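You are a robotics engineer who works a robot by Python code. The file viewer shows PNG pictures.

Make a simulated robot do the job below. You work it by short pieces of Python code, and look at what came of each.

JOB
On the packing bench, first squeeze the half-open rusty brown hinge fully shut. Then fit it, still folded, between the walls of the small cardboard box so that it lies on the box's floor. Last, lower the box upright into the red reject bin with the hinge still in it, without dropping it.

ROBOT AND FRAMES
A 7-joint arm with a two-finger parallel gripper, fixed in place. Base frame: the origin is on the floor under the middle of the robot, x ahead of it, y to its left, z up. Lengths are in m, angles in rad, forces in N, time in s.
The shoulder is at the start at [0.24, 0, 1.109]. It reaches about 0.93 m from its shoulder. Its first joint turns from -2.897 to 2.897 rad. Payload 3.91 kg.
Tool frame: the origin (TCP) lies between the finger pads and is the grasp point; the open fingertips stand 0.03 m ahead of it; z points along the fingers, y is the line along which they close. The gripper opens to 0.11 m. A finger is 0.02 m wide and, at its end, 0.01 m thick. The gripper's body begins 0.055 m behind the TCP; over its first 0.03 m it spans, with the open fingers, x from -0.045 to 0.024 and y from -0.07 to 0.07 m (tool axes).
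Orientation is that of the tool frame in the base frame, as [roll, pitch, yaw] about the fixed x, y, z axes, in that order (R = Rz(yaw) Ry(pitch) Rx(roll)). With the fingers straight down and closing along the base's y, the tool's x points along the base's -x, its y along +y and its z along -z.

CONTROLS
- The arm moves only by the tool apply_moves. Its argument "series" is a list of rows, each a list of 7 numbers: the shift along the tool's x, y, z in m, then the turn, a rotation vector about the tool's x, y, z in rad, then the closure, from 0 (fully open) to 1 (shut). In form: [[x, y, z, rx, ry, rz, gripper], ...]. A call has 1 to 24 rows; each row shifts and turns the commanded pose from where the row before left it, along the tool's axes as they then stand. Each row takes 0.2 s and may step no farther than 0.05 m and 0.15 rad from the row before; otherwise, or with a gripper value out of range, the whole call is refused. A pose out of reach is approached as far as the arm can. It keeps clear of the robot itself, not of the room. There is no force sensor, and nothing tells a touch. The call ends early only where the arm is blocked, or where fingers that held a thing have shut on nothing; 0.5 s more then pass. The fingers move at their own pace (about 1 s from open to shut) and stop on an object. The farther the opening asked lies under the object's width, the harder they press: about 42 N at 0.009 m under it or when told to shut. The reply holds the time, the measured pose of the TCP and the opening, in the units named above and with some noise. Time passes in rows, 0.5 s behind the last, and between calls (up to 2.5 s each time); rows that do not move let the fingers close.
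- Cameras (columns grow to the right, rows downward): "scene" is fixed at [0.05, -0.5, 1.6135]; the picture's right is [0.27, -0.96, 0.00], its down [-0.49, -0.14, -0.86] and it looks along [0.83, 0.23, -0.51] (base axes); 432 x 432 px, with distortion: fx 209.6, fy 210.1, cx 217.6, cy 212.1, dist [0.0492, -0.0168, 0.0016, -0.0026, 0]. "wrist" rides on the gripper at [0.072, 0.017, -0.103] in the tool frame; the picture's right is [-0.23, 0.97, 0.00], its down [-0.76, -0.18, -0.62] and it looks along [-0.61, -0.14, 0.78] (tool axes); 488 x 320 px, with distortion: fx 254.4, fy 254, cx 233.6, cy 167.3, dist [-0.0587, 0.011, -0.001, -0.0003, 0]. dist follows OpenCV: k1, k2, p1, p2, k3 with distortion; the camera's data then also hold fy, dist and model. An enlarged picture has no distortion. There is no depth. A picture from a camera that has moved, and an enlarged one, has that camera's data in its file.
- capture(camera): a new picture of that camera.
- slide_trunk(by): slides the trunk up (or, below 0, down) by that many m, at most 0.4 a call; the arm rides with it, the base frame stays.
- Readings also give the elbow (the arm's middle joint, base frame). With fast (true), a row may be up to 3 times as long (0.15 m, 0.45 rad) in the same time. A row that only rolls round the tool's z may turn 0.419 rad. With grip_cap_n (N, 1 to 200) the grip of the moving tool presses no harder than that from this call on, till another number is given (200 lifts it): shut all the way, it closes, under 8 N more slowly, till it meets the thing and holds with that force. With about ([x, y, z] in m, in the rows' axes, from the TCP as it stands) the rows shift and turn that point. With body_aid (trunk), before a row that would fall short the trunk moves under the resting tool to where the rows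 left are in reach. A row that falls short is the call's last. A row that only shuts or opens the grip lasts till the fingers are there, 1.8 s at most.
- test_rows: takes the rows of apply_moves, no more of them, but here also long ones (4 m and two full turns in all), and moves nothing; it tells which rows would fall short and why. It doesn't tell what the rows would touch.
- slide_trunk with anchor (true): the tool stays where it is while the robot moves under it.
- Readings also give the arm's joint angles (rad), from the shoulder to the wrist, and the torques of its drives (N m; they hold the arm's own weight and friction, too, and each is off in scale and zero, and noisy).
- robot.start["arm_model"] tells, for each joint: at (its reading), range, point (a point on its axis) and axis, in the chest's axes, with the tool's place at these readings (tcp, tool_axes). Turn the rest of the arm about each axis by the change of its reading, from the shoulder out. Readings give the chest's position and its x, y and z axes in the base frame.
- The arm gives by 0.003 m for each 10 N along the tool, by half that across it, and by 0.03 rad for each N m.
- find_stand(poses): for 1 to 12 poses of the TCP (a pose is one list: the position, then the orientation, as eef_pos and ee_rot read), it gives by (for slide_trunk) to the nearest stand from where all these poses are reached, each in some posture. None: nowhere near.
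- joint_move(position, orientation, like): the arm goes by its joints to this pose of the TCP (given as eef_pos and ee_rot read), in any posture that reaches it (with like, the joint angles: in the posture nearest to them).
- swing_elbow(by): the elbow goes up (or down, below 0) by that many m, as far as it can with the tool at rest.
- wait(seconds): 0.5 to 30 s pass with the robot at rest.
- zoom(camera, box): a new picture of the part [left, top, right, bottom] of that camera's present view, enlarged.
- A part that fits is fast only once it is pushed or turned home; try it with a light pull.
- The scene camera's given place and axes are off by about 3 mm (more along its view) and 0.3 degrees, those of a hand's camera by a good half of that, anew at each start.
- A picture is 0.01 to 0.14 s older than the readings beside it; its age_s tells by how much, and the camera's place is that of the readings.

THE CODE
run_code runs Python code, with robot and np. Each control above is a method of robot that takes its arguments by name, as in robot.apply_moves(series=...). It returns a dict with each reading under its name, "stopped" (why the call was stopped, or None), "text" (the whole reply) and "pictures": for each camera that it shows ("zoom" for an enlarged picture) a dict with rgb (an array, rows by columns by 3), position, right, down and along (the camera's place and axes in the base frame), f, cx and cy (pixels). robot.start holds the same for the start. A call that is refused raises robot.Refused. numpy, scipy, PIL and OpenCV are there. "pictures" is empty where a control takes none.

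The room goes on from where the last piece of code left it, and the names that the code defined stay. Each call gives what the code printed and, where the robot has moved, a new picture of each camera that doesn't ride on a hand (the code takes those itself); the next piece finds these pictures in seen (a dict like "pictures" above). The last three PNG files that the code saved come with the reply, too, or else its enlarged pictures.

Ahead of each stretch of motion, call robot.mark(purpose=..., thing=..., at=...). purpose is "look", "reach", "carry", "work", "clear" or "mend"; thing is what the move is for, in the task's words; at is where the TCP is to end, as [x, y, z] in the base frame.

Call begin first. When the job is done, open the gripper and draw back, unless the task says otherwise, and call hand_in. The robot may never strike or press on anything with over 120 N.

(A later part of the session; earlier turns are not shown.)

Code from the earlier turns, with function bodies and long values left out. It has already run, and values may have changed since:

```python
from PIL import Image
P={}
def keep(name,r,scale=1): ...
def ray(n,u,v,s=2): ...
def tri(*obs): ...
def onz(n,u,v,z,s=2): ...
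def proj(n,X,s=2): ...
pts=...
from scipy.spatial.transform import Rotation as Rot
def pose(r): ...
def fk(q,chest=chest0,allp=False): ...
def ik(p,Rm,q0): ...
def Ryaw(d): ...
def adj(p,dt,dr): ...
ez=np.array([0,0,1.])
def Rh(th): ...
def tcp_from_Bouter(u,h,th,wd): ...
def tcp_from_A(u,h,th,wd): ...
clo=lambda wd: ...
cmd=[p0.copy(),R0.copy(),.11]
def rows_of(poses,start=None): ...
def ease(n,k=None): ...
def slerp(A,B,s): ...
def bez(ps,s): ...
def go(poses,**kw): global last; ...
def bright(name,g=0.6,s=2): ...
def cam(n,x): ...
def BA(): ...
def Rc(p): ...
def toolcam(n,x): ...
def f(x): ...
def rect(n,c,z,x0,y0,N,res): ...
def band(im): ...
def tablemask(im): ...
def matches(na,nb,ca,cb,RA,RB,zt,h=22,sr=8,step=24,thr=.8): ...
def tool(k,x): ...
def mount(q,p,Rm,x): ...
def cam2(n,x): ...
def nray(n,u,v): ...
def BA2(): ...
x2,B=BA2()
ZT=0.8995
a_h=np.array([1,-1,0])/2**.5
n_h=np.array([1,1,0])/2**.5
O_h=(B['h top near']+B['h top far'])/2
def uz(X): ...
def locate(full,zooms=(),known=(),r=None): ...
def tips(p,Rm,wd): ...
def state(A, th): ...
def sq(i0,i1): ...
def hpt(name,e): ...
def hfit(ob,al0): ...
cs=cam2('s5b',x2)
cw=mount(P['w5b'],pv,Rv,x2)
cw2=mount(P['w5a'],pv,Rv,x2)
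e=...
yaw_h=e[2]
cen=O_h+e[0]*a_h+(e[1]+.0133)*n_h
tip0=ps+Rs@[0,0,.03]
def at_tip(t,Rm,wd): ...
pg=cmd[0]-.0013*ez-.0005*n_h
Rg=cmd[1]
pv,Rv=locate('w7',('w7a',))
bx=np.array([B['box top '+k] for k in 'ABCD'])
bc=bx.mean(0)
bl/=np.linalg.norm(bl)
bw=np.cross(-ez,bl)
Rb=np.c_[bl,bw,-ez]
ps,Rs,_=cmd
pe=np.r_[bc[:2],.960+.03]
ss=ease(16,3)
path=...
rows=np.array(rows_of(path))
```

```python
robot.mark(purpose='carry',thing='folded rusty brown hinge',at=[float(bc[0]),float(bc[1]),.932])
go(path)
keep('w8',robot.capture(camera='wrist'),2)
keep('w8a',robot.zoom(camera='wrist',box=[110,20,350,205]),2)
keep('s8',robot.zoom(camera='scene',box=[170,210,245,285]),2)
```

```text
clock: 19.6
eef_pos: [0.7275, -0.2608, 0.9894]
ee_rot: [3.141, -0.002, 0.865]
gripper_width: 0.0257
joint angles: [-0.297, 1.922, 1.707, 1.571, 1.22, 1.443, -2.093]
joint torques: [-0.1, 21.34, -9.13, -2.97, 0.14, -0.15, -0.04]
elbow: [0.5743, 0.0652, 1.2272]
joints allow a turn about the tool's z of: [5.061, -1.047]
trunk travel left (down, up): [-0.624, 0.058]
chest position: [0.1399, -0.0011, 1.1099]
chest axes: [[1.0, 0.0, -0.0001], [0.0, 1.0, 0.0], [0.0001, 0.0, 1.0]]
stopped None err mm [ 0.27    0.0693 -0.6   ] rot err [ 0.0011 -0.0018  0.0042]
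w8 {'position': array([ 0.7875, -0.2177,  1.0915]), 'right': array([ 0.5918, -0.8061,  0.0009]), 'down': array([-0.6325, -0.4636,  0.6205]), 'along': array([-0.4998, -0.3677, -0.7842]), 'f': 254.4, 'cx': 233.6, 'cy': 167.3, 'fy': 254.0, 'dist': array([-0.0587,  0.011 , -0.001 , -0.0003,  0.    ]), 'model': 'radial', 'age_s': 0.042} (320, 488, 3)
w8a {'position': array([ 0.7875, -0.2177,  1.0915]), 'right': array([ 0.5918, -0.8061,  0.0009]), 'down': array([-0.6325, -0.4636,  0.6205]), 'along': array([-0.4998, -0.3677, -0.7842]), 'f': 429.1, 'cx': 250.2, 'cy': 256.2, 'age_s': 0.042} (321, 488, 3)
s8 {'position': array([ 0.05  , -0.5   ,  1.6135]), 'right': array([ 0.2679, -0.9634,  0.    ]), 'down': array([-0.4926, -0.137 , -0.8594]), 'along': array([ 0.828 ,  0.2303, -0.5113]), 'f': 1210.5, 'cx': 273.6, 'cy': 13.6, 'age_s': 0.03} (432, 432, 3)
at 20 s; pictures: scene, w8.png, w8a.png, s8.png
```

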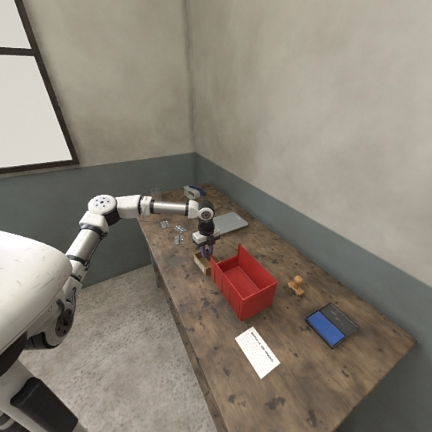

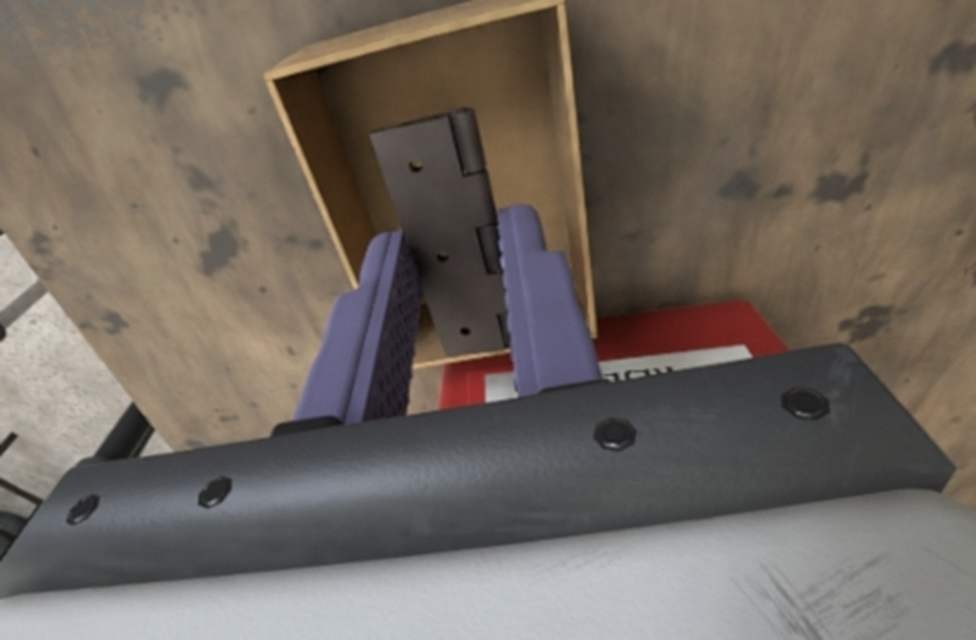

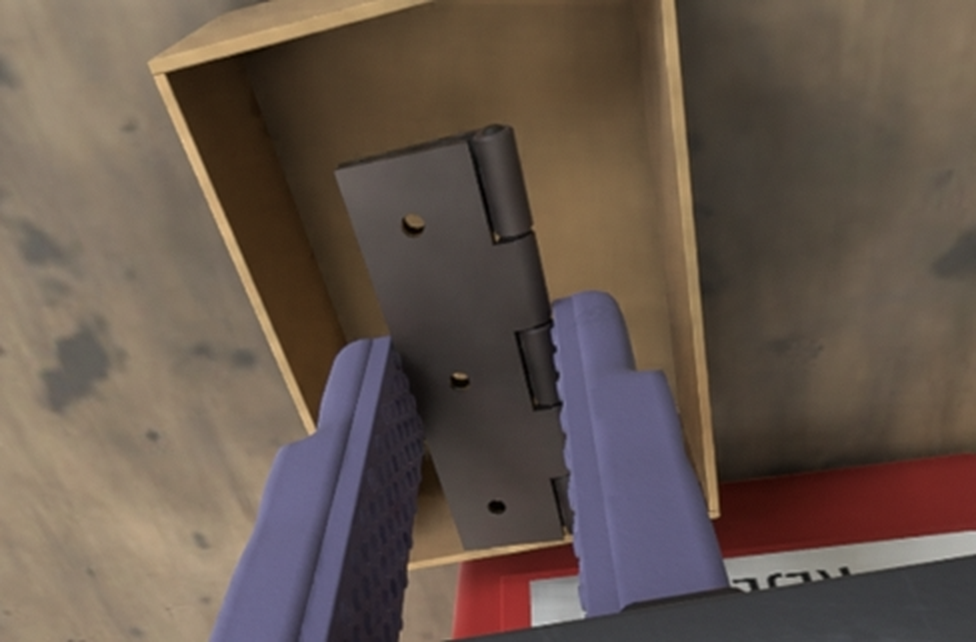

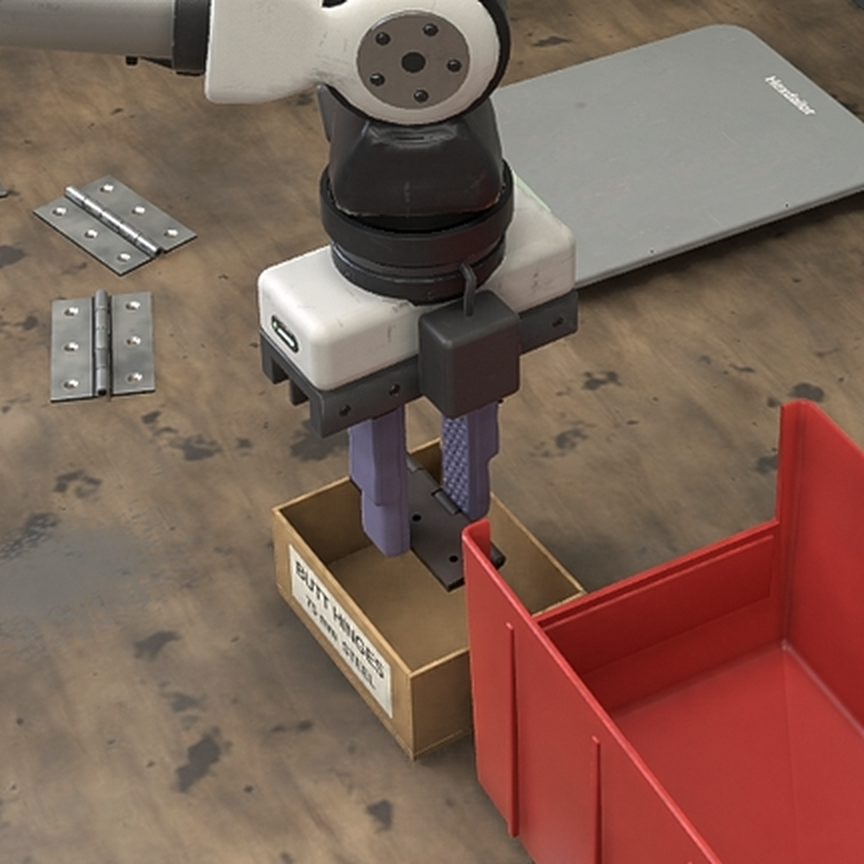

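```python
pv,Rv=locate('w8',('w8a',))
c=mount(P['w8'],pv,Rv,x2);c2=mount(P['w8a'],pv,Rv,x2)
for X in (onz(c2,148,63,.9442),onz(c2,720,517,.9442),onz(c,564,3,.9442),B['bin top near left']): print(Rv.T@(X-pv))
cA=Rv.T@(onz(c2,148,63,.9442)-pv);cC=Rv.T@(onz(c2,720,517,.9442)-pv)
assert np.abs((cA+cC)[:2]/2).max()<.003
ps,Rs,_=cmd;pe=np.r_[bc[:2],.9317]
go([(ps+(pe-ps)*s,Rb,0.) for s in(.08,.25,.45,.65,.8,.9,.96,1)])
keep('w9',robot.capture(camera='wrist'),2)
keep('w9a',robot.zoom(camera='wrist',box=[140,30,330,190]),2);bright('w9a')
keep('s9',robot.zoom(camera='scene',box=[175,220,240,285]),2)
pv,Rv=locate('w9');print(pv)
```

```text
87 obs rms 0.48 vis-cmd [-0.2696 -1.2422 -0.7701] [ 0.0023 -0.0021  0.0034] cam-cmd [ 0.3015 -1.1116 -0.8337]
[ 0.0555 -0.0403  0.0452]
[-0.0551  0.0391  0.0449]
[0.0534 0.0396 0.0452]
[-0.0711 -0.0272 -0.0333]
clock: 21.4
eef_pos: [0.728, -0.2608, 0.9331]
ee_rot: [-3.141, -0.001, 0.861]
gripper_width: 0.0257
joint angles: [-0.284, 1.854, 1.778, 1.592, 1.288, 1.367, -2.108]
joint torques: [0.3, 18.51, -7.39, -1.73, 0.06, -0.22, -0.09]
elbow: [0.5815, 0.0649, 1.2056]
joints allow a turn about the tool's z of: [5.061, -1.047]
trunk travel left (down, up): [-0.624, 0.058]
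chest position: [0.1396, -0.001, 1.1101]
chest axes: [[1.0, 0.0, 0.0004], [0.0, 1.0, -0.0002], [-0.0004, 0.0002, 1.0]]
stopped None err mm [0.77   0.0693 1.4   ] rot err [ 0.0011 -0.0002  0.0002]
w9 {'position': array([ 0.7876, -0.2177,  1.0368]), 'right': array([ 0.592 , -0.8059, -0.0005]), 'down': array([-0.6314, -0.4642,  0.6211]), 'along': array([-0.5007, -0.3673, -0.7837]), 'f': 254.4, 'cx': 233.6, 'cy': 167.3, 'fy': 254.0, 'dist': array([-0.0587,  0.011 , -0.001 , -0.0003,  0.    ]), 'model': 'radial', 'age_s': 0.047} (320, 488, 3)
w9a {'position': array([ 0.7876, -0.2177,  1.0368]), 'right': array([ 0.592 , -0.8059, -0.0005]), 'down': array([-0.6314, -0.4642,  0.6211]), 'along': array([-0.5007, -0.3673, -0.7837]), 'f': 498.8, 'cx': 240.9, 'cy': 275.8, 'age_s': 0.047} (321, 488, 3)
s9 {'position': array([ 0.05  , -0.5   ,  1.6135]), 'right': array([ 0.2679, -0.9634,  0.    ]), 'down': array([-0.4926, -0.137 , -0.8594]), 'along': array([ 0.828 ,  0.2303, -0.5113]), 'f': 1395.5, 'cx': 282.4, 'cy': -50.7, 'age_s': 0.034} (432, 432, 3)
34 obs rms 0.44 vis-cmd [ 0.822  -0.7233  2.3541] [ 0.0017 -0.0023  0.0016] cam-cmd [ 0.27   -1.0615  2.8218]
[ 0.7281 -0.2616  0.9341]
at 21 s; pictures: scene, w9.png, w9a.png, s9.png
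```

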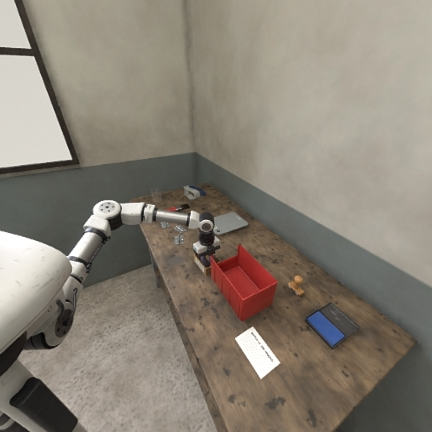

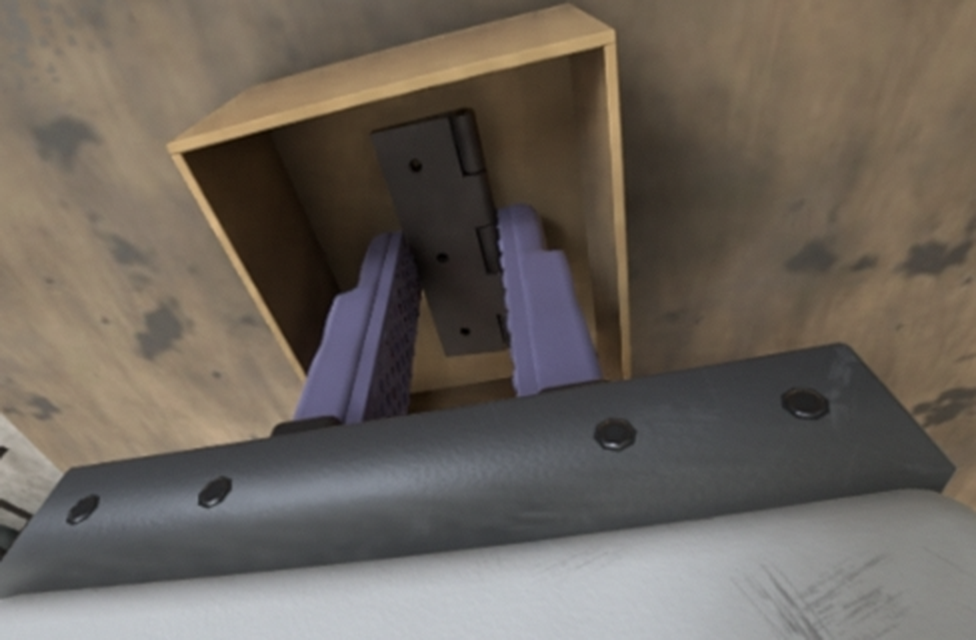

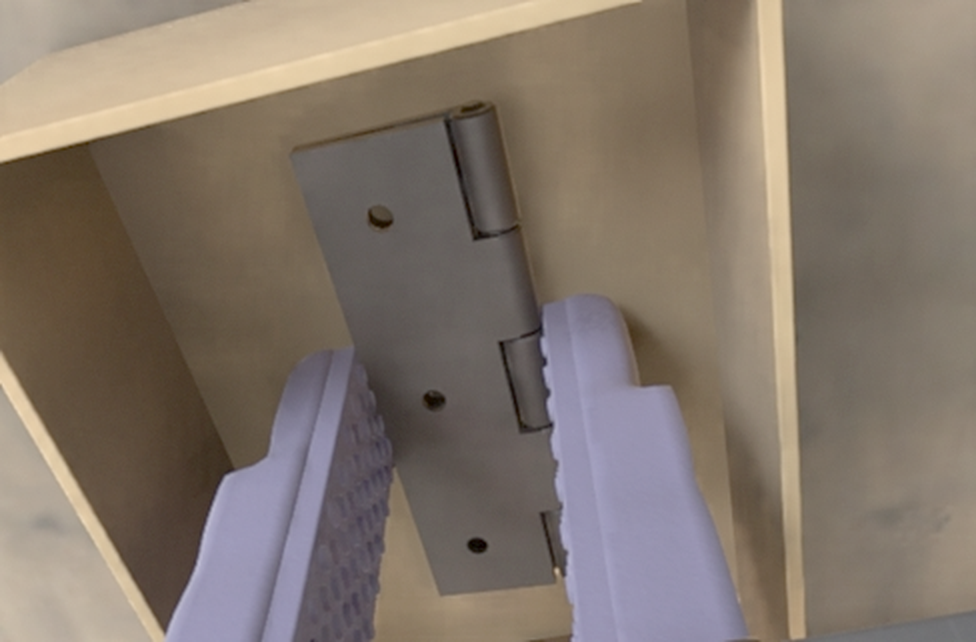

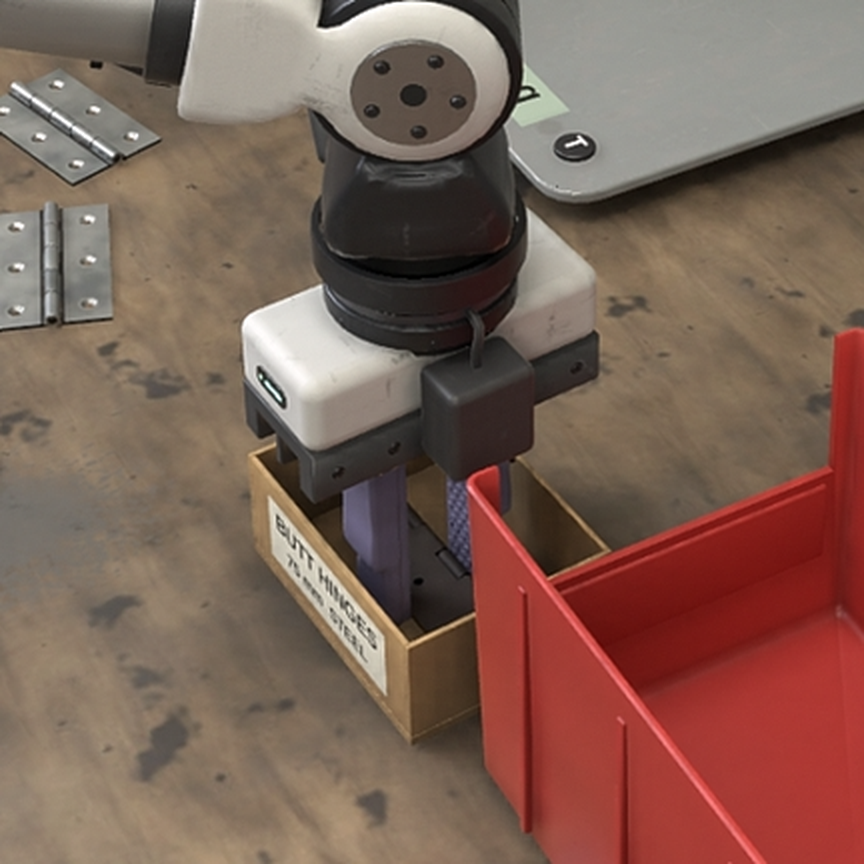

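```python
ps=cmd[0].copy()
def pz(z): return np.r_[ps[:2],z+.03]
robot.mark(purpose='clear',thing='folded rusty brown hinge',at=[float(v) for v in pz(.958)])
go([(ps,Rb,.035)]+[(pz(z),Rb,wd) for z,wd in((.908,.035),(.922,.035),(.940,.038),(.953,.06),(.958,.104))])
keep('w10',robot.capture(camera='wrist'),2)
keep('w10a',robot.zoom(camera='wrist',box=[165,25,285,150]),2);bright('w10a')
keep('s10',robot.zoom(camera='scene',box=[180,230,235,285]),2)
pv,Rv=locate('w10');print(pv)
```

```text
clock: 23.5
eef_pos: [0.7267, -0.2614, 0.9886]
ee_rot: [3.139, -0.001, 0.865]
gripper_width: 0.1036
joint angles: [-0.293, 1.923, 1.71, 1.571, 1.218, 1.438, -2.091]
joint torques: [0.46, 20.43, -8.84, -3.53, 0.03, 0.02, -0.01]
elbow: [0.5757, 0.0644, 1.2314]
joints allow a turn about the tool's z of: [5.061, -1.047]
trunk travel left (down, up): [-0.624, 0.058]
chest position: [0.1399, -0.0011, 1.1099]
chest axes: [[1.0, 0.0, 0.0], [0.0, 1.0, 0.0], [0.0, 0.0, 1.0]]
stopped None err mm [-0.53   -0.5307  0.6   ] rot err [-0.0009 -0.0026  0.0042]
w10 {'position': array([ 0.7866, -0.2191,  1.0914]), 'right': array([ 0.5908, -0.8068,  0.0017]), 'down': array([-0.6329, -0.4622,  0.6211]), 'along': array([-0.5004, -0.368 , -0.7837]), 'f': 254.4, 'cx': 233.6, 'cy': 167.3, 'fy': 254.0, 'dist': array([-0.0587,  0.011 , -0.001 , -0.0003,  0.    ]), 'model': 'radial', 'age_s': 0.035} (320, 488, 3)
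w10a {'position': array([ 0.7866, -0.2191,  1.0914]), 'right': array([ 0.5908, -0.8068,  0.0017]), 'down': array([-0.6329, -0.4622,  0.6211]), 'along': array([-0.5004, -0.368 , -0.7837]), 'f': 637.4, 'cx': 265.9, 'cy': 364.3, 'age_s': 0.035} (321, 488, 3)
s10 {'position': array([ 0.05  , -0.5   ,  1.6135]), 'right': array([ 0.2679, -0.9634,  0.    ]), 'down': array([-0.4926, -0.137 , -0.8594]), 'along': array([ 0.828 ,  0.2303, -0.5113]), 'f': 1649.9, 'cx': 294.9, 'cy': -138.3, 'age_s': 0.022} (432, 432, 3)
53 obs rms 0.28 vis-cmd [ 0.1595 -2.3474  0.9758] [ 0.0001 -0.0049  0.0017] cam-cmd [-0.6702 -2.5538  1.1266]
[ 0.7274 -0.2632  0.989 ]
at 23 s; pictures: scene, w10.png, w10a.png, s10.png
```

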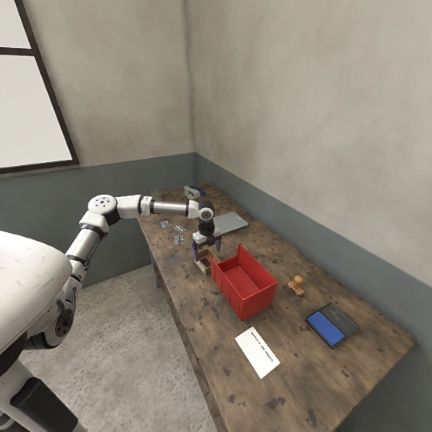

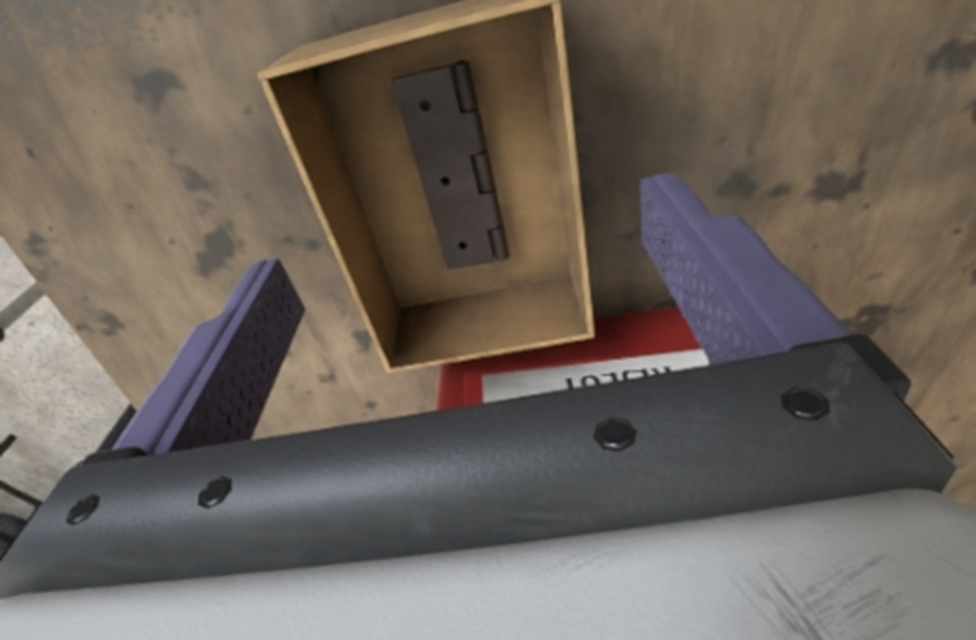

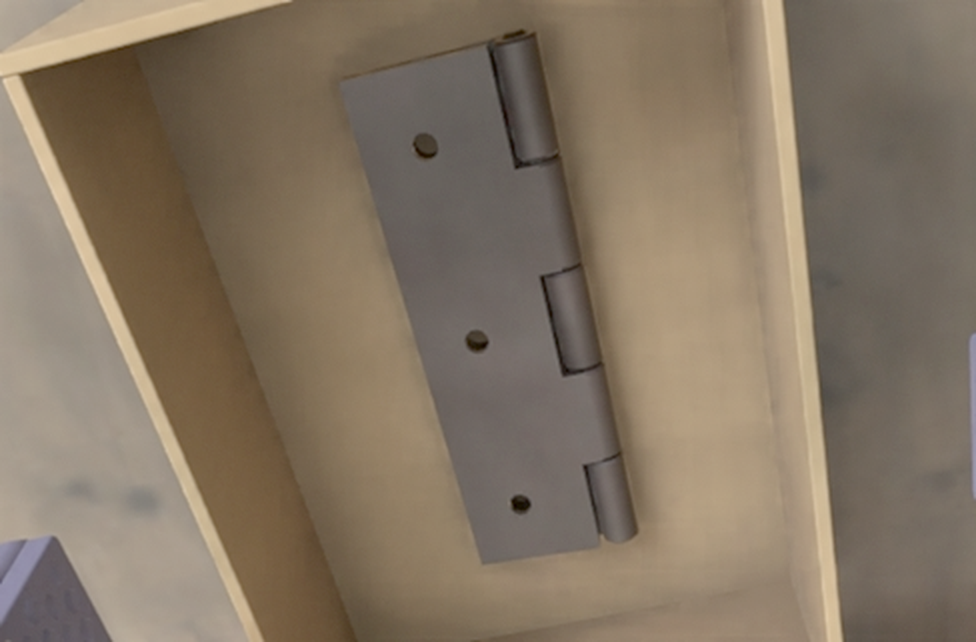

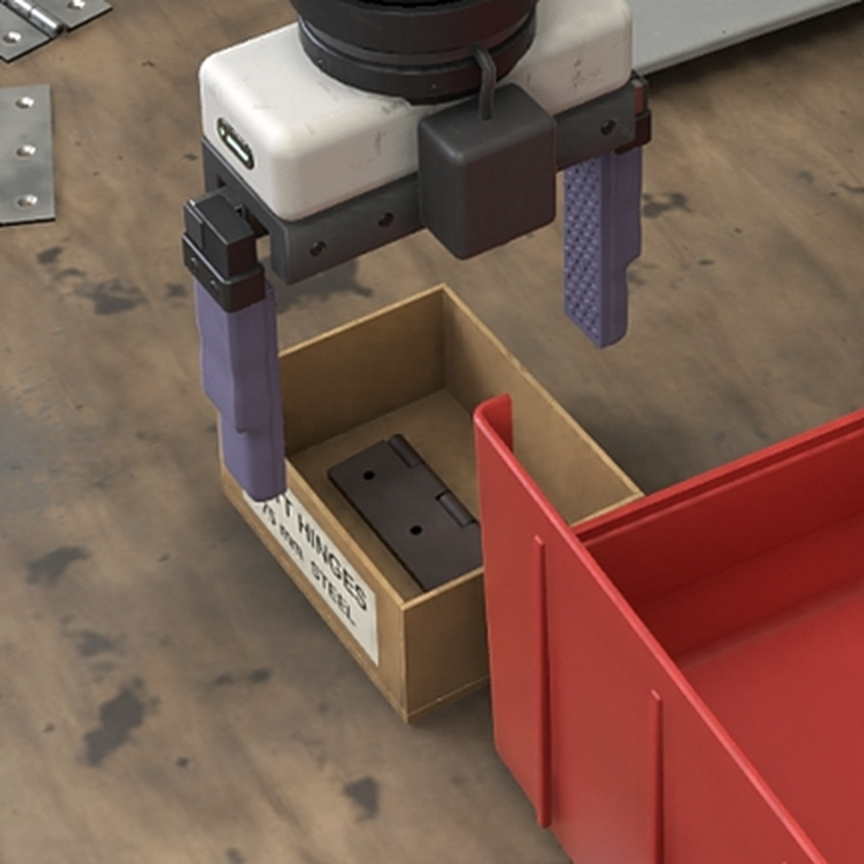

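```python
c=mount(P['w10'],pv,Rv,x2)
cs4=np.array([onz(c,u,v,.9442) for u,v in((258,75),(559,3),(594,337),(386,373))]);off=cs4.mean(0)-pv;print(cs4,Rv.T@off)
ps=cmd[0].copy();pe=np.r_[ps[:2]+off[:2]*.7,.953]
robot.mark(purpose='reach',thing='small cardboard box',at=[float(v) for v in pe])
go([(ps+(pe-ps)*s,Rb,.104) for s in(.15,.5,.85,1)]+[(pe,Rb,0.)],grip_cap_n=10)
keep('w11',robot.capture(camera='wrist'),2)
keep('s11',robot.zoom(camera='scene',box=[180,230,235,285]),2)
pv,Rv=locate('w11');print(pv)
```

```text
[[ 0.7324 -0.1938  0.9442]
 [ 0.7916 -0.2474  0.9442]
 [ 0.721  -0.3293  0.9442]
 [ 0.66   -0.2764  0.9442]] [ 0.0003 -0.002   0.0448]
clock: 26.7
eef_pos: [0.7276, -0.2599, 0.9536]
ee_rot: [3.141, -0.001, 0.863]
gripper_width: 0.0784
joint angles: [-0.29, 1.881, 1.756, 1.592, 1.262, 1.388, -2.105]
joint torques: [0.39, 21.23, -9.09, -2.74, 0.07, -0.08, -0.03]
elbow: [0.5787, 0.0657, 1.2141]
joints allow a turn about the tool's z of: [5.061, -1.047]
trunk travel left (down, up): [-0.624, 0.058]
chest position: [0.1399, -0.0011, 1.1099]
chest axes: [[1.0, 0.0, 0.0], [0.0, 1.0, 0.0], [0.0, 0.0, 1.0]]
stopped None err mm [ 1.16   -0.0731  0.6   ] rot err [ 0.0004 -0.0011  0.0022]
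w11 {'position': array([ 0.787 , -0.2161,  1.055 ]), 'right': array([ 0.5908, -0.8068,  0.0016]), 'down': array([-0.6337, -0.4628,  0.6199]), 'along': array([-0.4993, -0.3673, -0.7847]), 'f': 254.4, 'cx': 233.6, 'cy': 167.3, 'fy': 254.0, 'dist': array([-0.0587,  0.011 , -0.001 , -0.0003,  0.    ]), 'model': 'radial', 'age_s': 0.026} (320, 488, 3)
s11 {'position': array([ 0.05  , -0.5   ,  1.6135]), 'right': array([ 0.2679, -0.9634,  0.    ]), 'down': array([-0.4926, -0.137 , -0.8594]), 'along': array([ 0.828 ,  0.2303, -0.5113]), 'f': 1649.9, 'cx': 294.9, 'cy': -138.3, 'age_s': 0.047} (432, 432, 3)
46 obs rms 0.48 vis-cmd [ 0.7009 -1.8064  0.3931] [ 0.0009 -0.004   0.0016] cam-cmd [ 0.6523 -0.4996 -0.3928]
[ 0.7271 -0.2616  0.9534]
at 27 s; pictures: scene, w11.png, s11.png
```

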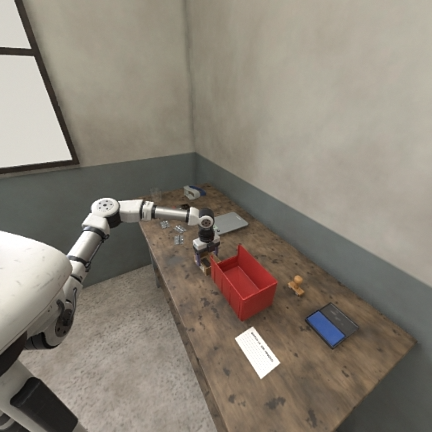

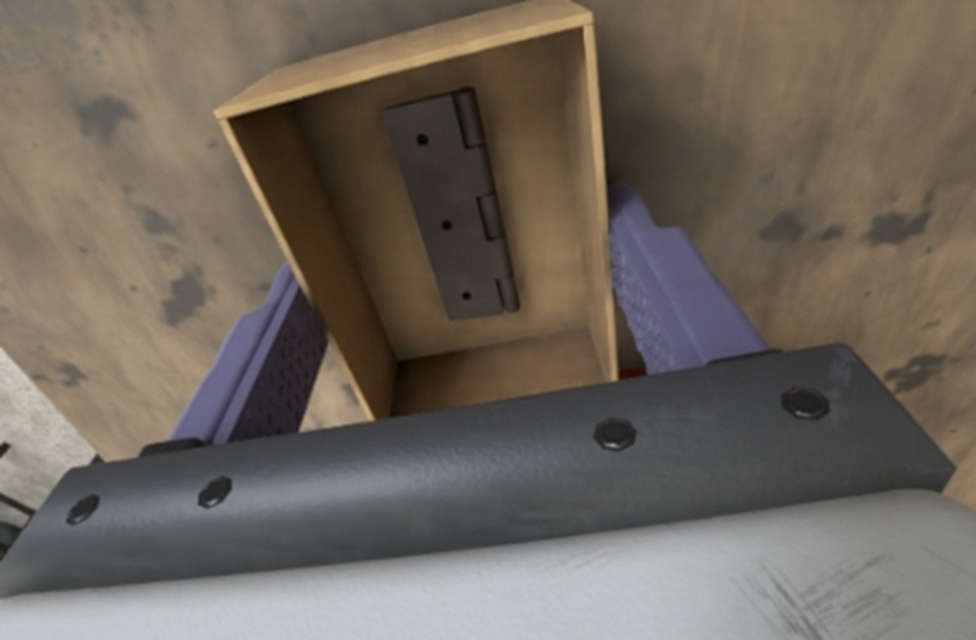

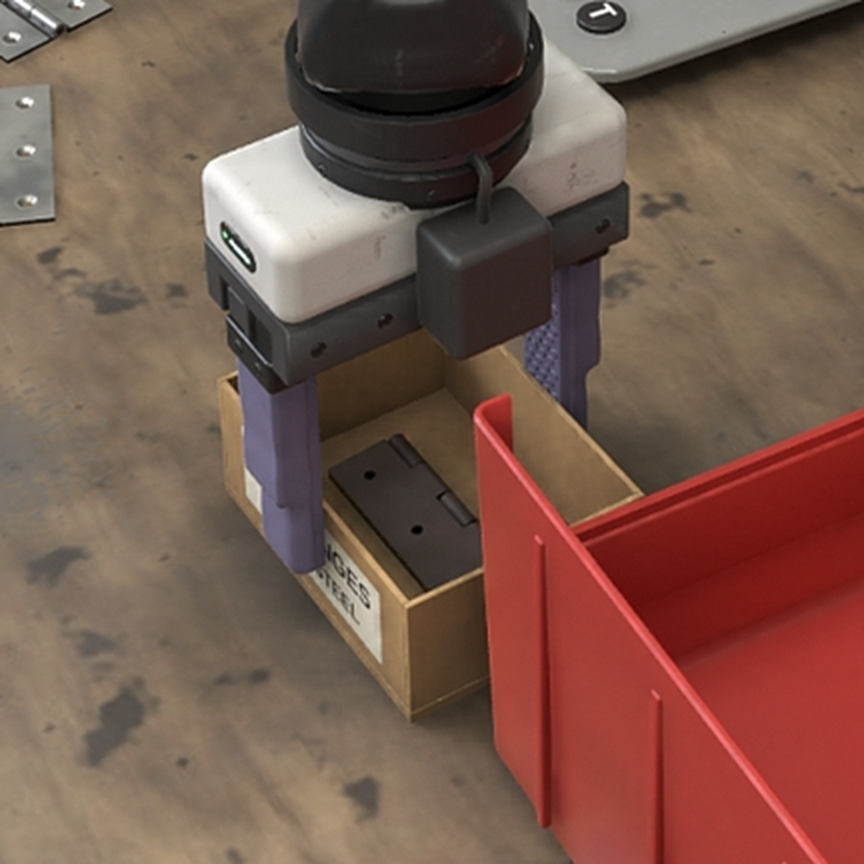

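```python
bn=np.array([B['bin top '+k] for k in('near right','far right','far left','near left')]);rc=bn.mean(0)
rl=bn[3]-bn[0]+bn[2]-bn[1];rl[2]=0;rl/=np.linalg.norm(rl);rw=np.cross(-ez,rl)
print(rc,rl,rw,np.c_[(bn-rc)@rl,(bn-rc)@rw],(B['bin floor far left']-rc)@rw)
Rr=np.c_[rw,np.cross(-ez,rw),-ez]
ps,Rs,_=cmd;pe=np.r_[rc[:2],1.024+.018+.0535]
ctrl=[ps,ps+.10*ez+.01*rl,ps+.21*ez+.02*rl,np.r_[(ps+(pe-ps)*.3)[:2],1.16],pe+.055*ez,pe]
path=[(bez(ctrl,s),slerp(Rs,Rr,float(np.interp(s,[0,.2,.3,.85,.97,1],[0,0,.07,.92,1,1]))),0.) for s in ease(24,3)]
from itertools import product
G=np.array([[x,y,z] for x,y,z in product(np.linspace(-.055,.055,5),np.linspace(-.04,.04,5),(.009,.03,.0535))])
for q,Q,_ in path:
    X=q+G@Q.T;d=np.c_[np.abs((X-rc)@rl)-.119,np.abs((X-rc)@rw)-.076,X[:,2]-1.025]
    print(round(float(np.linalg.norm(np.maximum(d,0),axis=1).min()),3),end=' ')
rows=np.array(rows_of(path));print();print(np.linalg.norm(rows[:,:3],axis=1).max(),np.linalg.norm(rows[:,3:6],axis=1).max(),max(q[2] for q,_,_ in path))
print(robot.test_rows(series=rows_of(path[1::2]+[(np.r_[rc[:2],.956],Rr,0.)]))['text'])
```

```text
[ 0.6292 -0.4314  1.0233] [0.7035 0.7107 0.    ] [ 0.7107 -0.7035  0.    ] [[-0.1159 -0.073 ]
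 [-0.1168  0.073 ]
 [ 0.1166  0.0716]
 [ 0.1161 -0.0716]] 0.06965202678503651
0.016 0.017 0.018 0.02 0.02 0.019 0.017 0.015 0.026 0.038 0.048 0.056 0.061 0.064 0.065 0.064 0.062 0.058 0.051 0.044 0.034 0.026 0.02 0.017 
0.023320845249864195 0.12077501181437529 1.143787636847742
every row is in reach
at 27 s; pictures: scene
```

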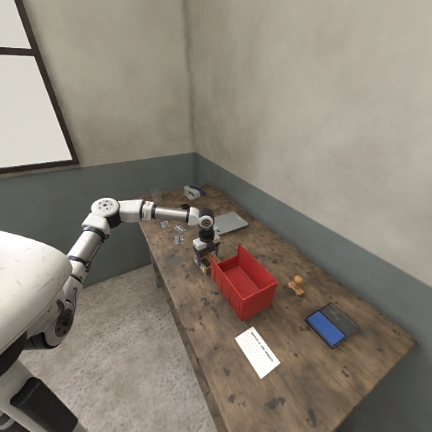

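```python
ctrl[2]=ps+.21*ez+.032*rl
path=[(bez(ctrl,s),slerp(Rs,Rr,float(np.interp(s,[0,.2,.3,.85,.97,1],[0,0,.07,.92,1,1]))),0.) for s in ease(24,3)]
robot.mark(purpose='carry',thing='small cardboard box with the hinge in it',at=[float(rc[0]),float(rc[1]),.956])
go(path)
keep('w12',robot.capture(camera='wrist'),2)
keep('s12',robot.zoom(camera='scene',box=[185,195,310,320]),2)
```

```text
clock: 31.9
eef_pos: [0.6281, -0.4318, 1.0941]
ee_rot: [-3.14, 0.001, -0.783]
gripper_width: 0.0783
joint angles: [0.134, 1.915, 1.491, 1.328, 1.255, 1.726, -0.717]
joint torques: [0.18, 21.55, -8.81, -2.94, 0.14, -0.09, 0.0]
elbow: [0.5716, -0.0799, 1.2334]
joints allow a turn about the tool's z of: [3.665, -2.269]
trunk travel left (down, up): [-0.624, 0.058]
chest position: [0.14, -0.0011, 1.1099]
chest axes: [[1.0, 0.0, -0.0001], [0.0, 1.0, 0.0], [0.0001, 0.0, 1.0]]
stopped None err mm [-1.1275 -0.363  -1.4   ] rot err [ 0.0018 -0.0004 -0.0027]
w12 {'position': array([ 0.6672, -0.4949,  1.1968]), 'right': array([-0.8484, -0.5292, -0.0022]), 'down': array([-0.4146,  0.662 ,  0.6244]), 'along': array([-0.329 ,  0.5306, -0.7811]), 'f': 254.4, 'cx': 233.6, 'cy': 167.3, 'fy': 254.0, 'dist': array([-0.0587,  0.011 , -0.001 , -0.0003,  0.    ]), 'model': 'radial', 'age_s': 0.039} (320, 488, 3)
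s12 {'position': array([ 0.05  , -0.5   ,  1.6135]), 'right': array([ 0.2679, -0.9634,  0.    ]), 'down': array([-0.4926, -0.137 , -0.8594]), 'along': array([ 0.828 ,  0.2303, -0.5113]), 'f': 727.8, 'cx': 112.8, 'cy': 61.3, 'age_s': 0.026} (432, 432, 3)
at 32 s; pictures: scene, w12.png, s12.png
```

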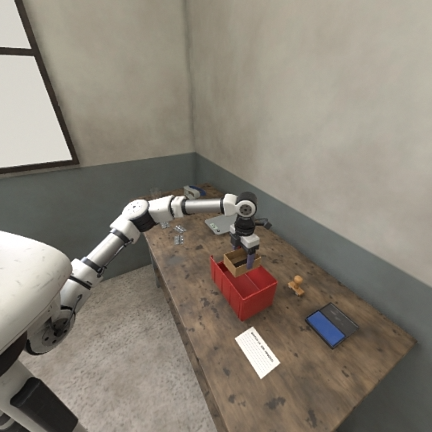

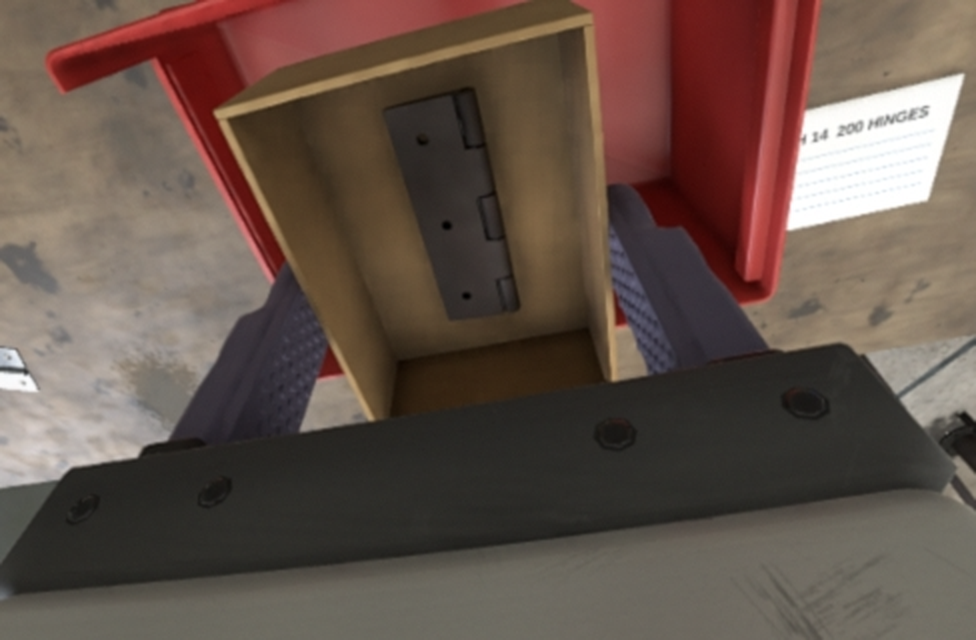

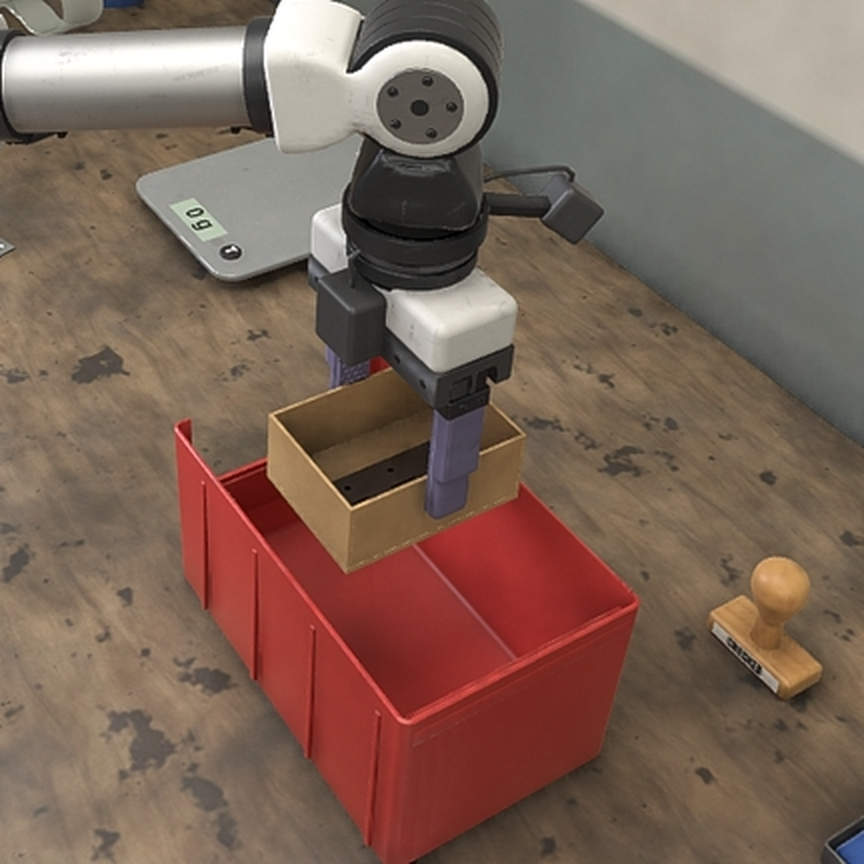

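```python
pr,Rq=pose(last);c=mount(P['w12'],pr,Rq,x2)
E=np.array([Rq.T@(onz(c,u,v,1.0235)-pr) for u,v in((100,33),(170,8),(330,377),(755,302),(622,326),(800,110))]);print(E)
print('floor corner',Rq.T@(onz(c,670,178,.9035)-pr))
assert E[:2,0].min()>.067 and E[2:5,0].max()<-.067
ps=cmd[0].copy();pe=np.r_[ps[:2],.9560]
go([(ps+(pe-ps)*s,Rr,0.) for s in(.04,.13,.25,.38,.51,.64,.76,.86,.93,.97,.99,1)])
keep('w13',robot.capture(camera='wrist'),2)
keep('s13',robot.zoom(camera='scene',box=[195,220,295,320]),2)
```

```text
[[ 0.0763 -0.094   0.0707]
 [ 0.0766 -0.0693  0.0706]
 [-0.0729 -0.0803  0.0708]
 [-0.0731  0.1091  0.0705]
 [-0.0732  0.0535  0.0706]
 [ 0.0042  0.1156  0.0704]]
floor corner [-0.0668  0.1108  0.1905]
clock: 34.5
eef_pos: [0.6295, -0.4319, 0.9575]
ee_rot: [3.141, -0.001, -0.783]
gripper_width: 0.0783
joint angles: [0.103, 1.747, 1.63, 1.464, 1.391, 1.531, -0.773]
joint torques: [1.31, 19.59, -7.88, -1.73, 0.09, -0.2, -0.03]
elbow: [0.5904, -0.0693, 1.173]
joints allow a turn about the tool's z of: [3.665, -2.269]
trunk travel left (down, up): [-0.624, 0.058]
chest position: [0.1397, -0.001, 1.11]
chest axes: [[1.0, 0.0, 0.0002], [0.0, 1.0, -0.0001], [-0.0002, 0.0001, 1.0]]
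stopped None err mm [ 0.2725 -0.463   1.5   ] rot err [-0.0011 -0.0003 -0.0027]
w13 {'position': array([ 0.6684, -0.4961,  1.0591]), 'right': array([-0.8483, -0.5294, -0.0009]), 'down': array([-0.4149,  0.6639,  0.6222]), 'along': array([-0.3288,  0.5282, -0.7829]), 'f': 254.4, 'cx': 233.6, 'cy': 167.3, 'fy': 254.0, 'dist': array([-0.0587,  0.011 , -0.001 , -0.0003,  0.    ]), 'model': 'radial', 'age_s': 0.045} (320, 488, 3)
s13 {'position': array([ 0.05  , -0.5   ,  1.6135]), 'right': array([ 0.2679, -0.9634,  0.    ]), 'down': array([-0.4926, -0.137 , -0.8594]), 'along': array([ 0.828 ,  0.2303, -0.5113]), 'f': 908.3, 'cx': 97.8, 'cy': -31.0, 'age_s': 0.032} (432, 432, 3)
at 35 s; pictures: scene, w13.png, s13.png
```

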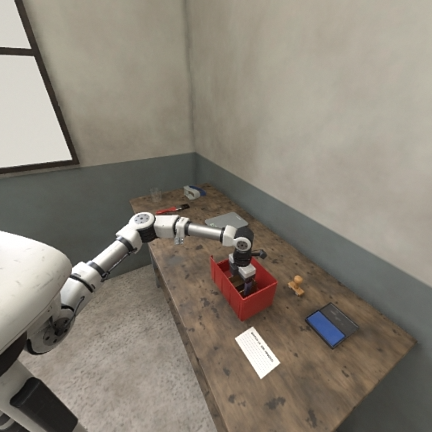

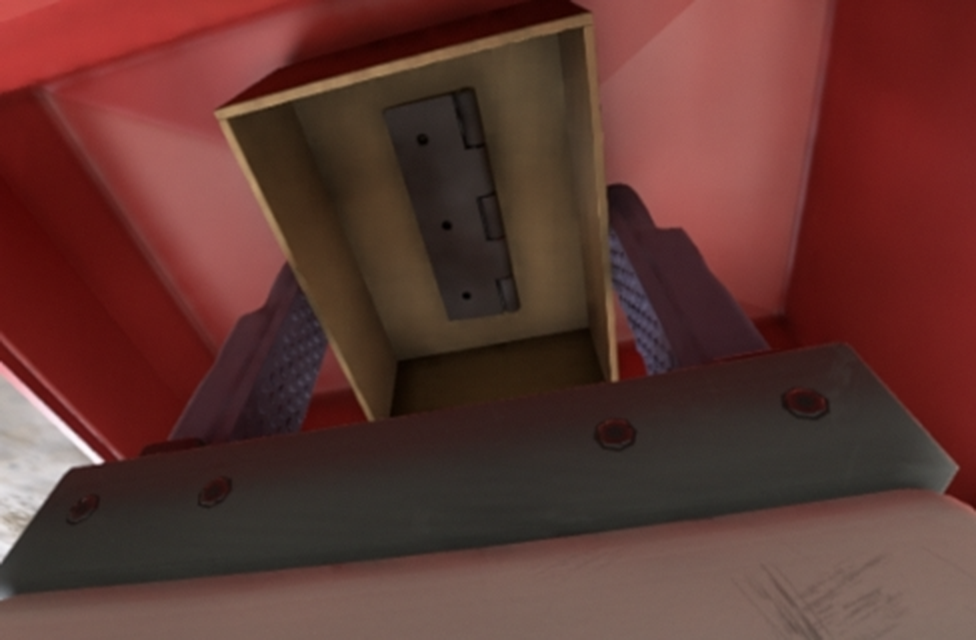

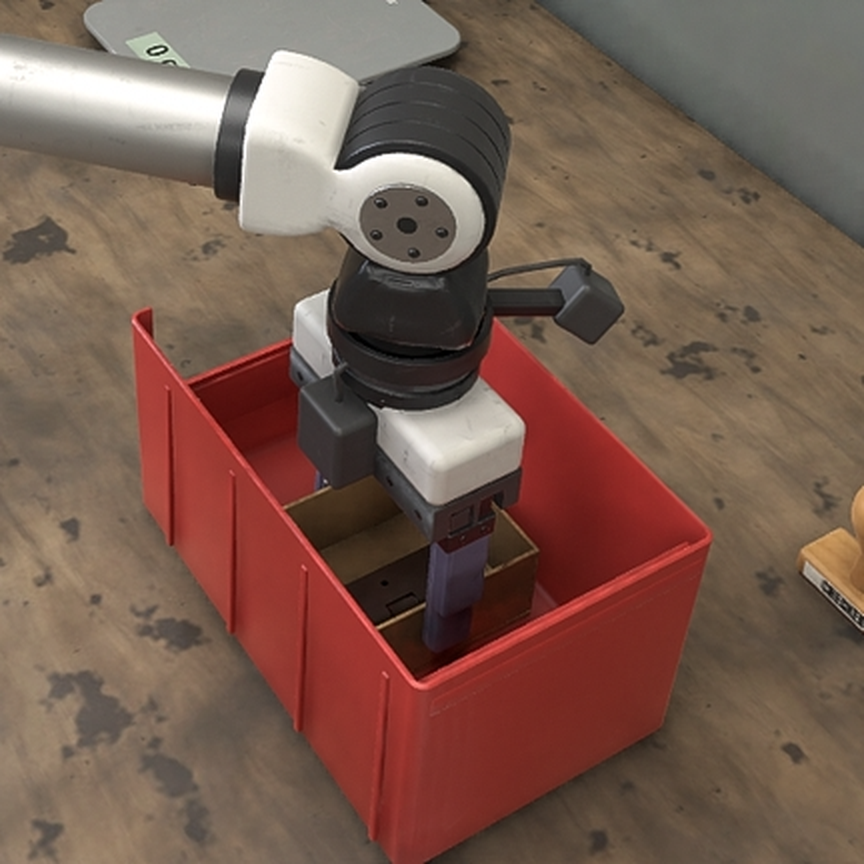

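```python
ps=cmd[0].copy();pe=np.r_[ps[:2],1.17]
robot.mark(purpose='clear',thing='small cardboard box in the red reject bin',at=[float(v) for v in pe])
go([(ps,Rr,.11)]+[(ps+(pe-ps)*s,Rr,.11) for s in ease(10,2)])
keep('w14',robot.capture(camera='wrist'),2)
keep('s14',robot.zoom(camera='scene',box=[200,238,286,324]),2)
keep('s14a',robot.zoom(camera='scene',box=[225,268,263,306]),2);bright('s14a')
```

```text
clock: 37.8
eef_pos: [0.6276, -0.431, 1.1724]
ee_rot: [3.14, -0.001, -0.784]
gripper_width: 0.1095
joint angles: [0.183, 2.018, 1.449, 1.18, 1.192, 1.838, -0.656]
joint torques: [0.45, 21.47, -7.63, -2.87, 0.11, -0.11, -0.05]
elbow: [0.5469, -0.0913, 1.2697]
joints allow a turn about the tool's z of: [3.665, -2.269]
trunk travel left (down, up): [-0.624, 0.058]
chest position: [0.1398, -0.0012, 1.1099]
chest axes: [[1.0, 0.0, 0.0001], [0.0, 1.0, 0.0001], [-0.0001, -0.0001, 1.0]]
stopped None err mm [-1.6275  0.437   2.4   ] rot err [-0.0018  0.0004 -0.0037]
w14 {'position': array([ 0.6668, -0.4936,  1.2744]), 'right': array([-0.8488, -0.5287,  0.0006]), 'down': array([-0.4142,  0.6658,  0.6206]), 'along': array([-0.3285,  0.5266, -0.7842]), 'f': 254.4, 'cx': 233.6, 'cy': 167.3, 'fy': 254.0, 'dist': array([-0.0587,  0.011 , -0.001 , -0.0003,  0.    ]), 'model': 'radial', 'age_s': 0.036} (320, 488, 3)
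s14 {'position': array([ 0.05  , -0.5   ,  1.6135]), 'right': array([ 0.2679, -0.9634,  0.    ]), 'down': array([-0.4926, -0.137 , -0.8594]), 'along': array([ 0.828 ,  0.2303, -0.5113]), 'f': 1055.9, 'cx': 88.4, 'cy': -125.9, 'age_s': 0.023} (432, 432, 3)
s14a {'position': array([ 0.05  , -0.5   ,  1.6135]), 'right': array([ 0.2679, -0.9634,  0.    ]), 'down': array([-0.4926, -0.137 , -0.8594]), 'along': array([ 0.828 ,  0.2303, -0.5113]), 'f': 2395.7, 'cx': -84.7, 'cy': -630.6, 'age_s': 0.023} (432, 432, 3)
at 38 s; pictures: scene, w14.png, s14.png, s14a.png
```

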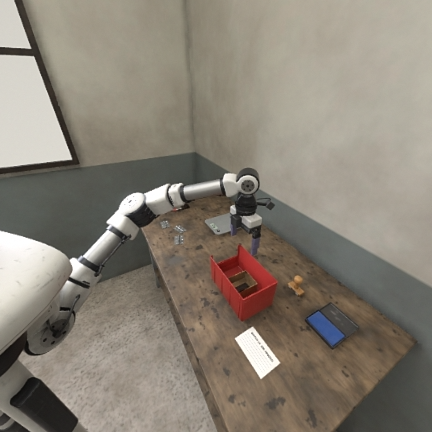

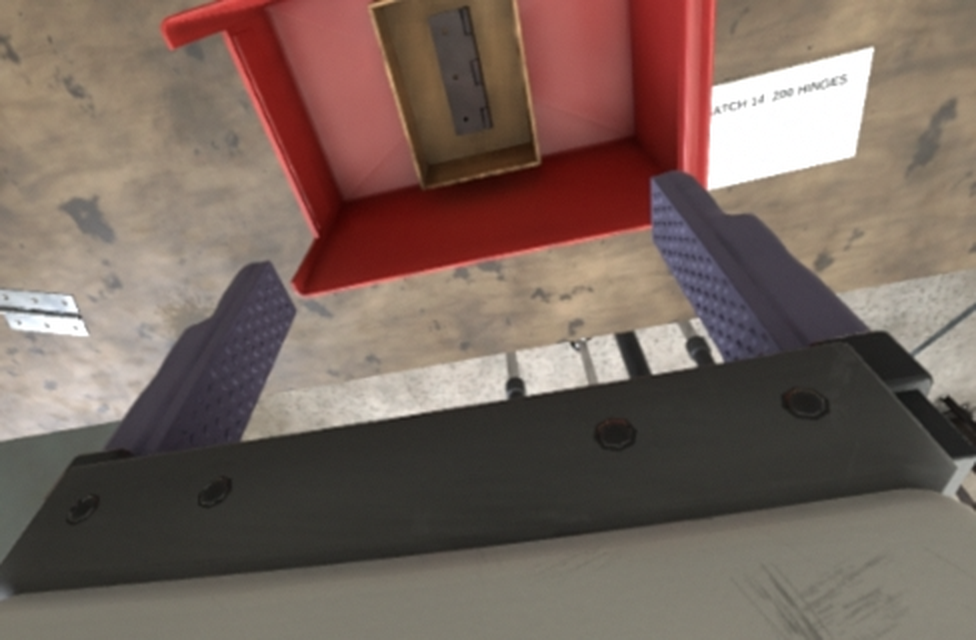

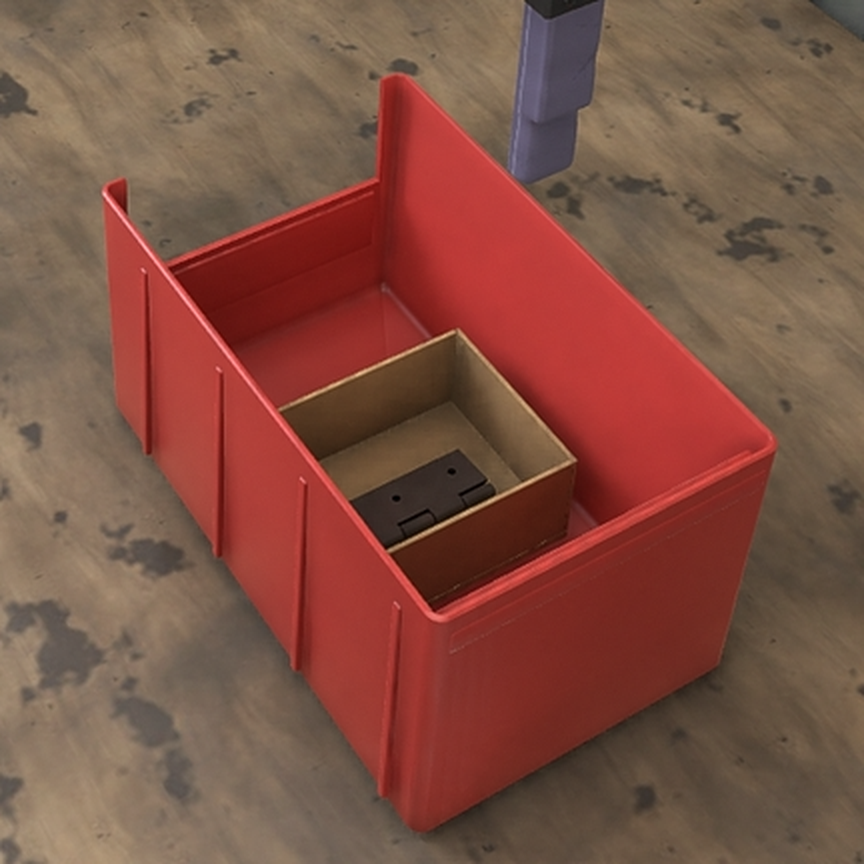

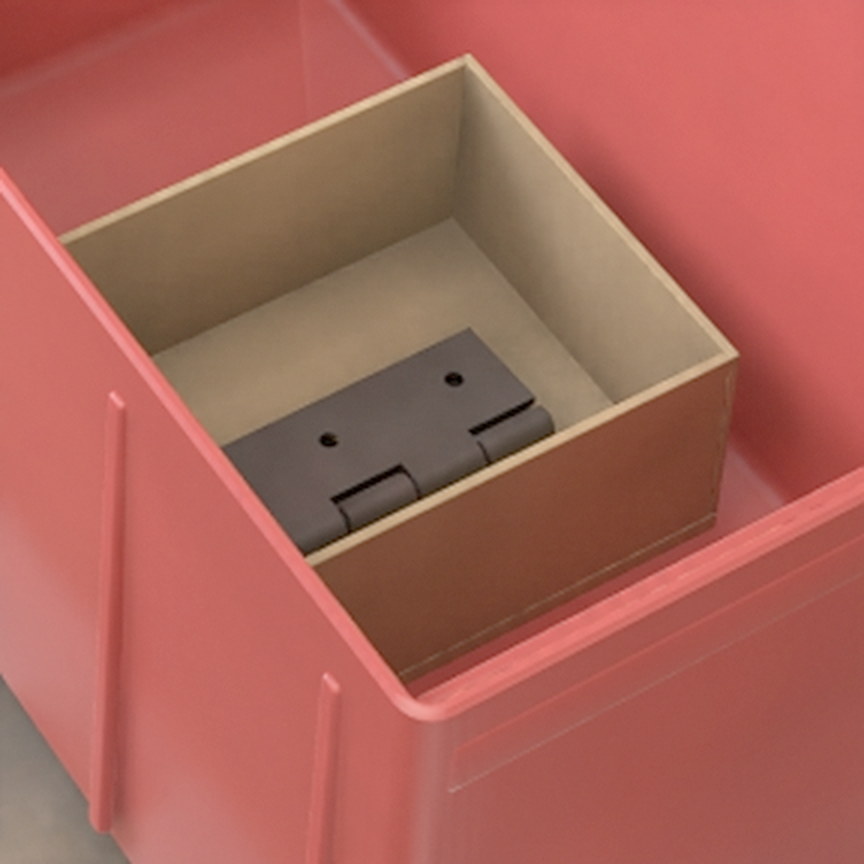

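```python
f1=robot.zoom(camera='scene',box=[140,180,290,330])['pictures']['zoom']['rgb']
Image.fromarray(np.hstack([P['z1']['rgb'],f1])).resize((1728,864),Image.LANCZOS).save('cmp.png')
keep('w14a',robot.zoom(camera='wrist',box=[180,0,280,80]),2)
```

```text
w14a {'position': array([ 0.6668, -0.4936,  1.2744]), 'right': array([-0.8488, -0.5287,  0.0006]), 'down': array([-0.4142,  0.6658,  0.6206]), 'along': array([-0.3285,  0.5266, -0.7842]), 'f': 974.0, 'cx': 257.9, 'cy': 657.6, 'age_s': 0.036} (321, 488, 3)
at 38 s; pictures: cmp.png, w14a.png
```

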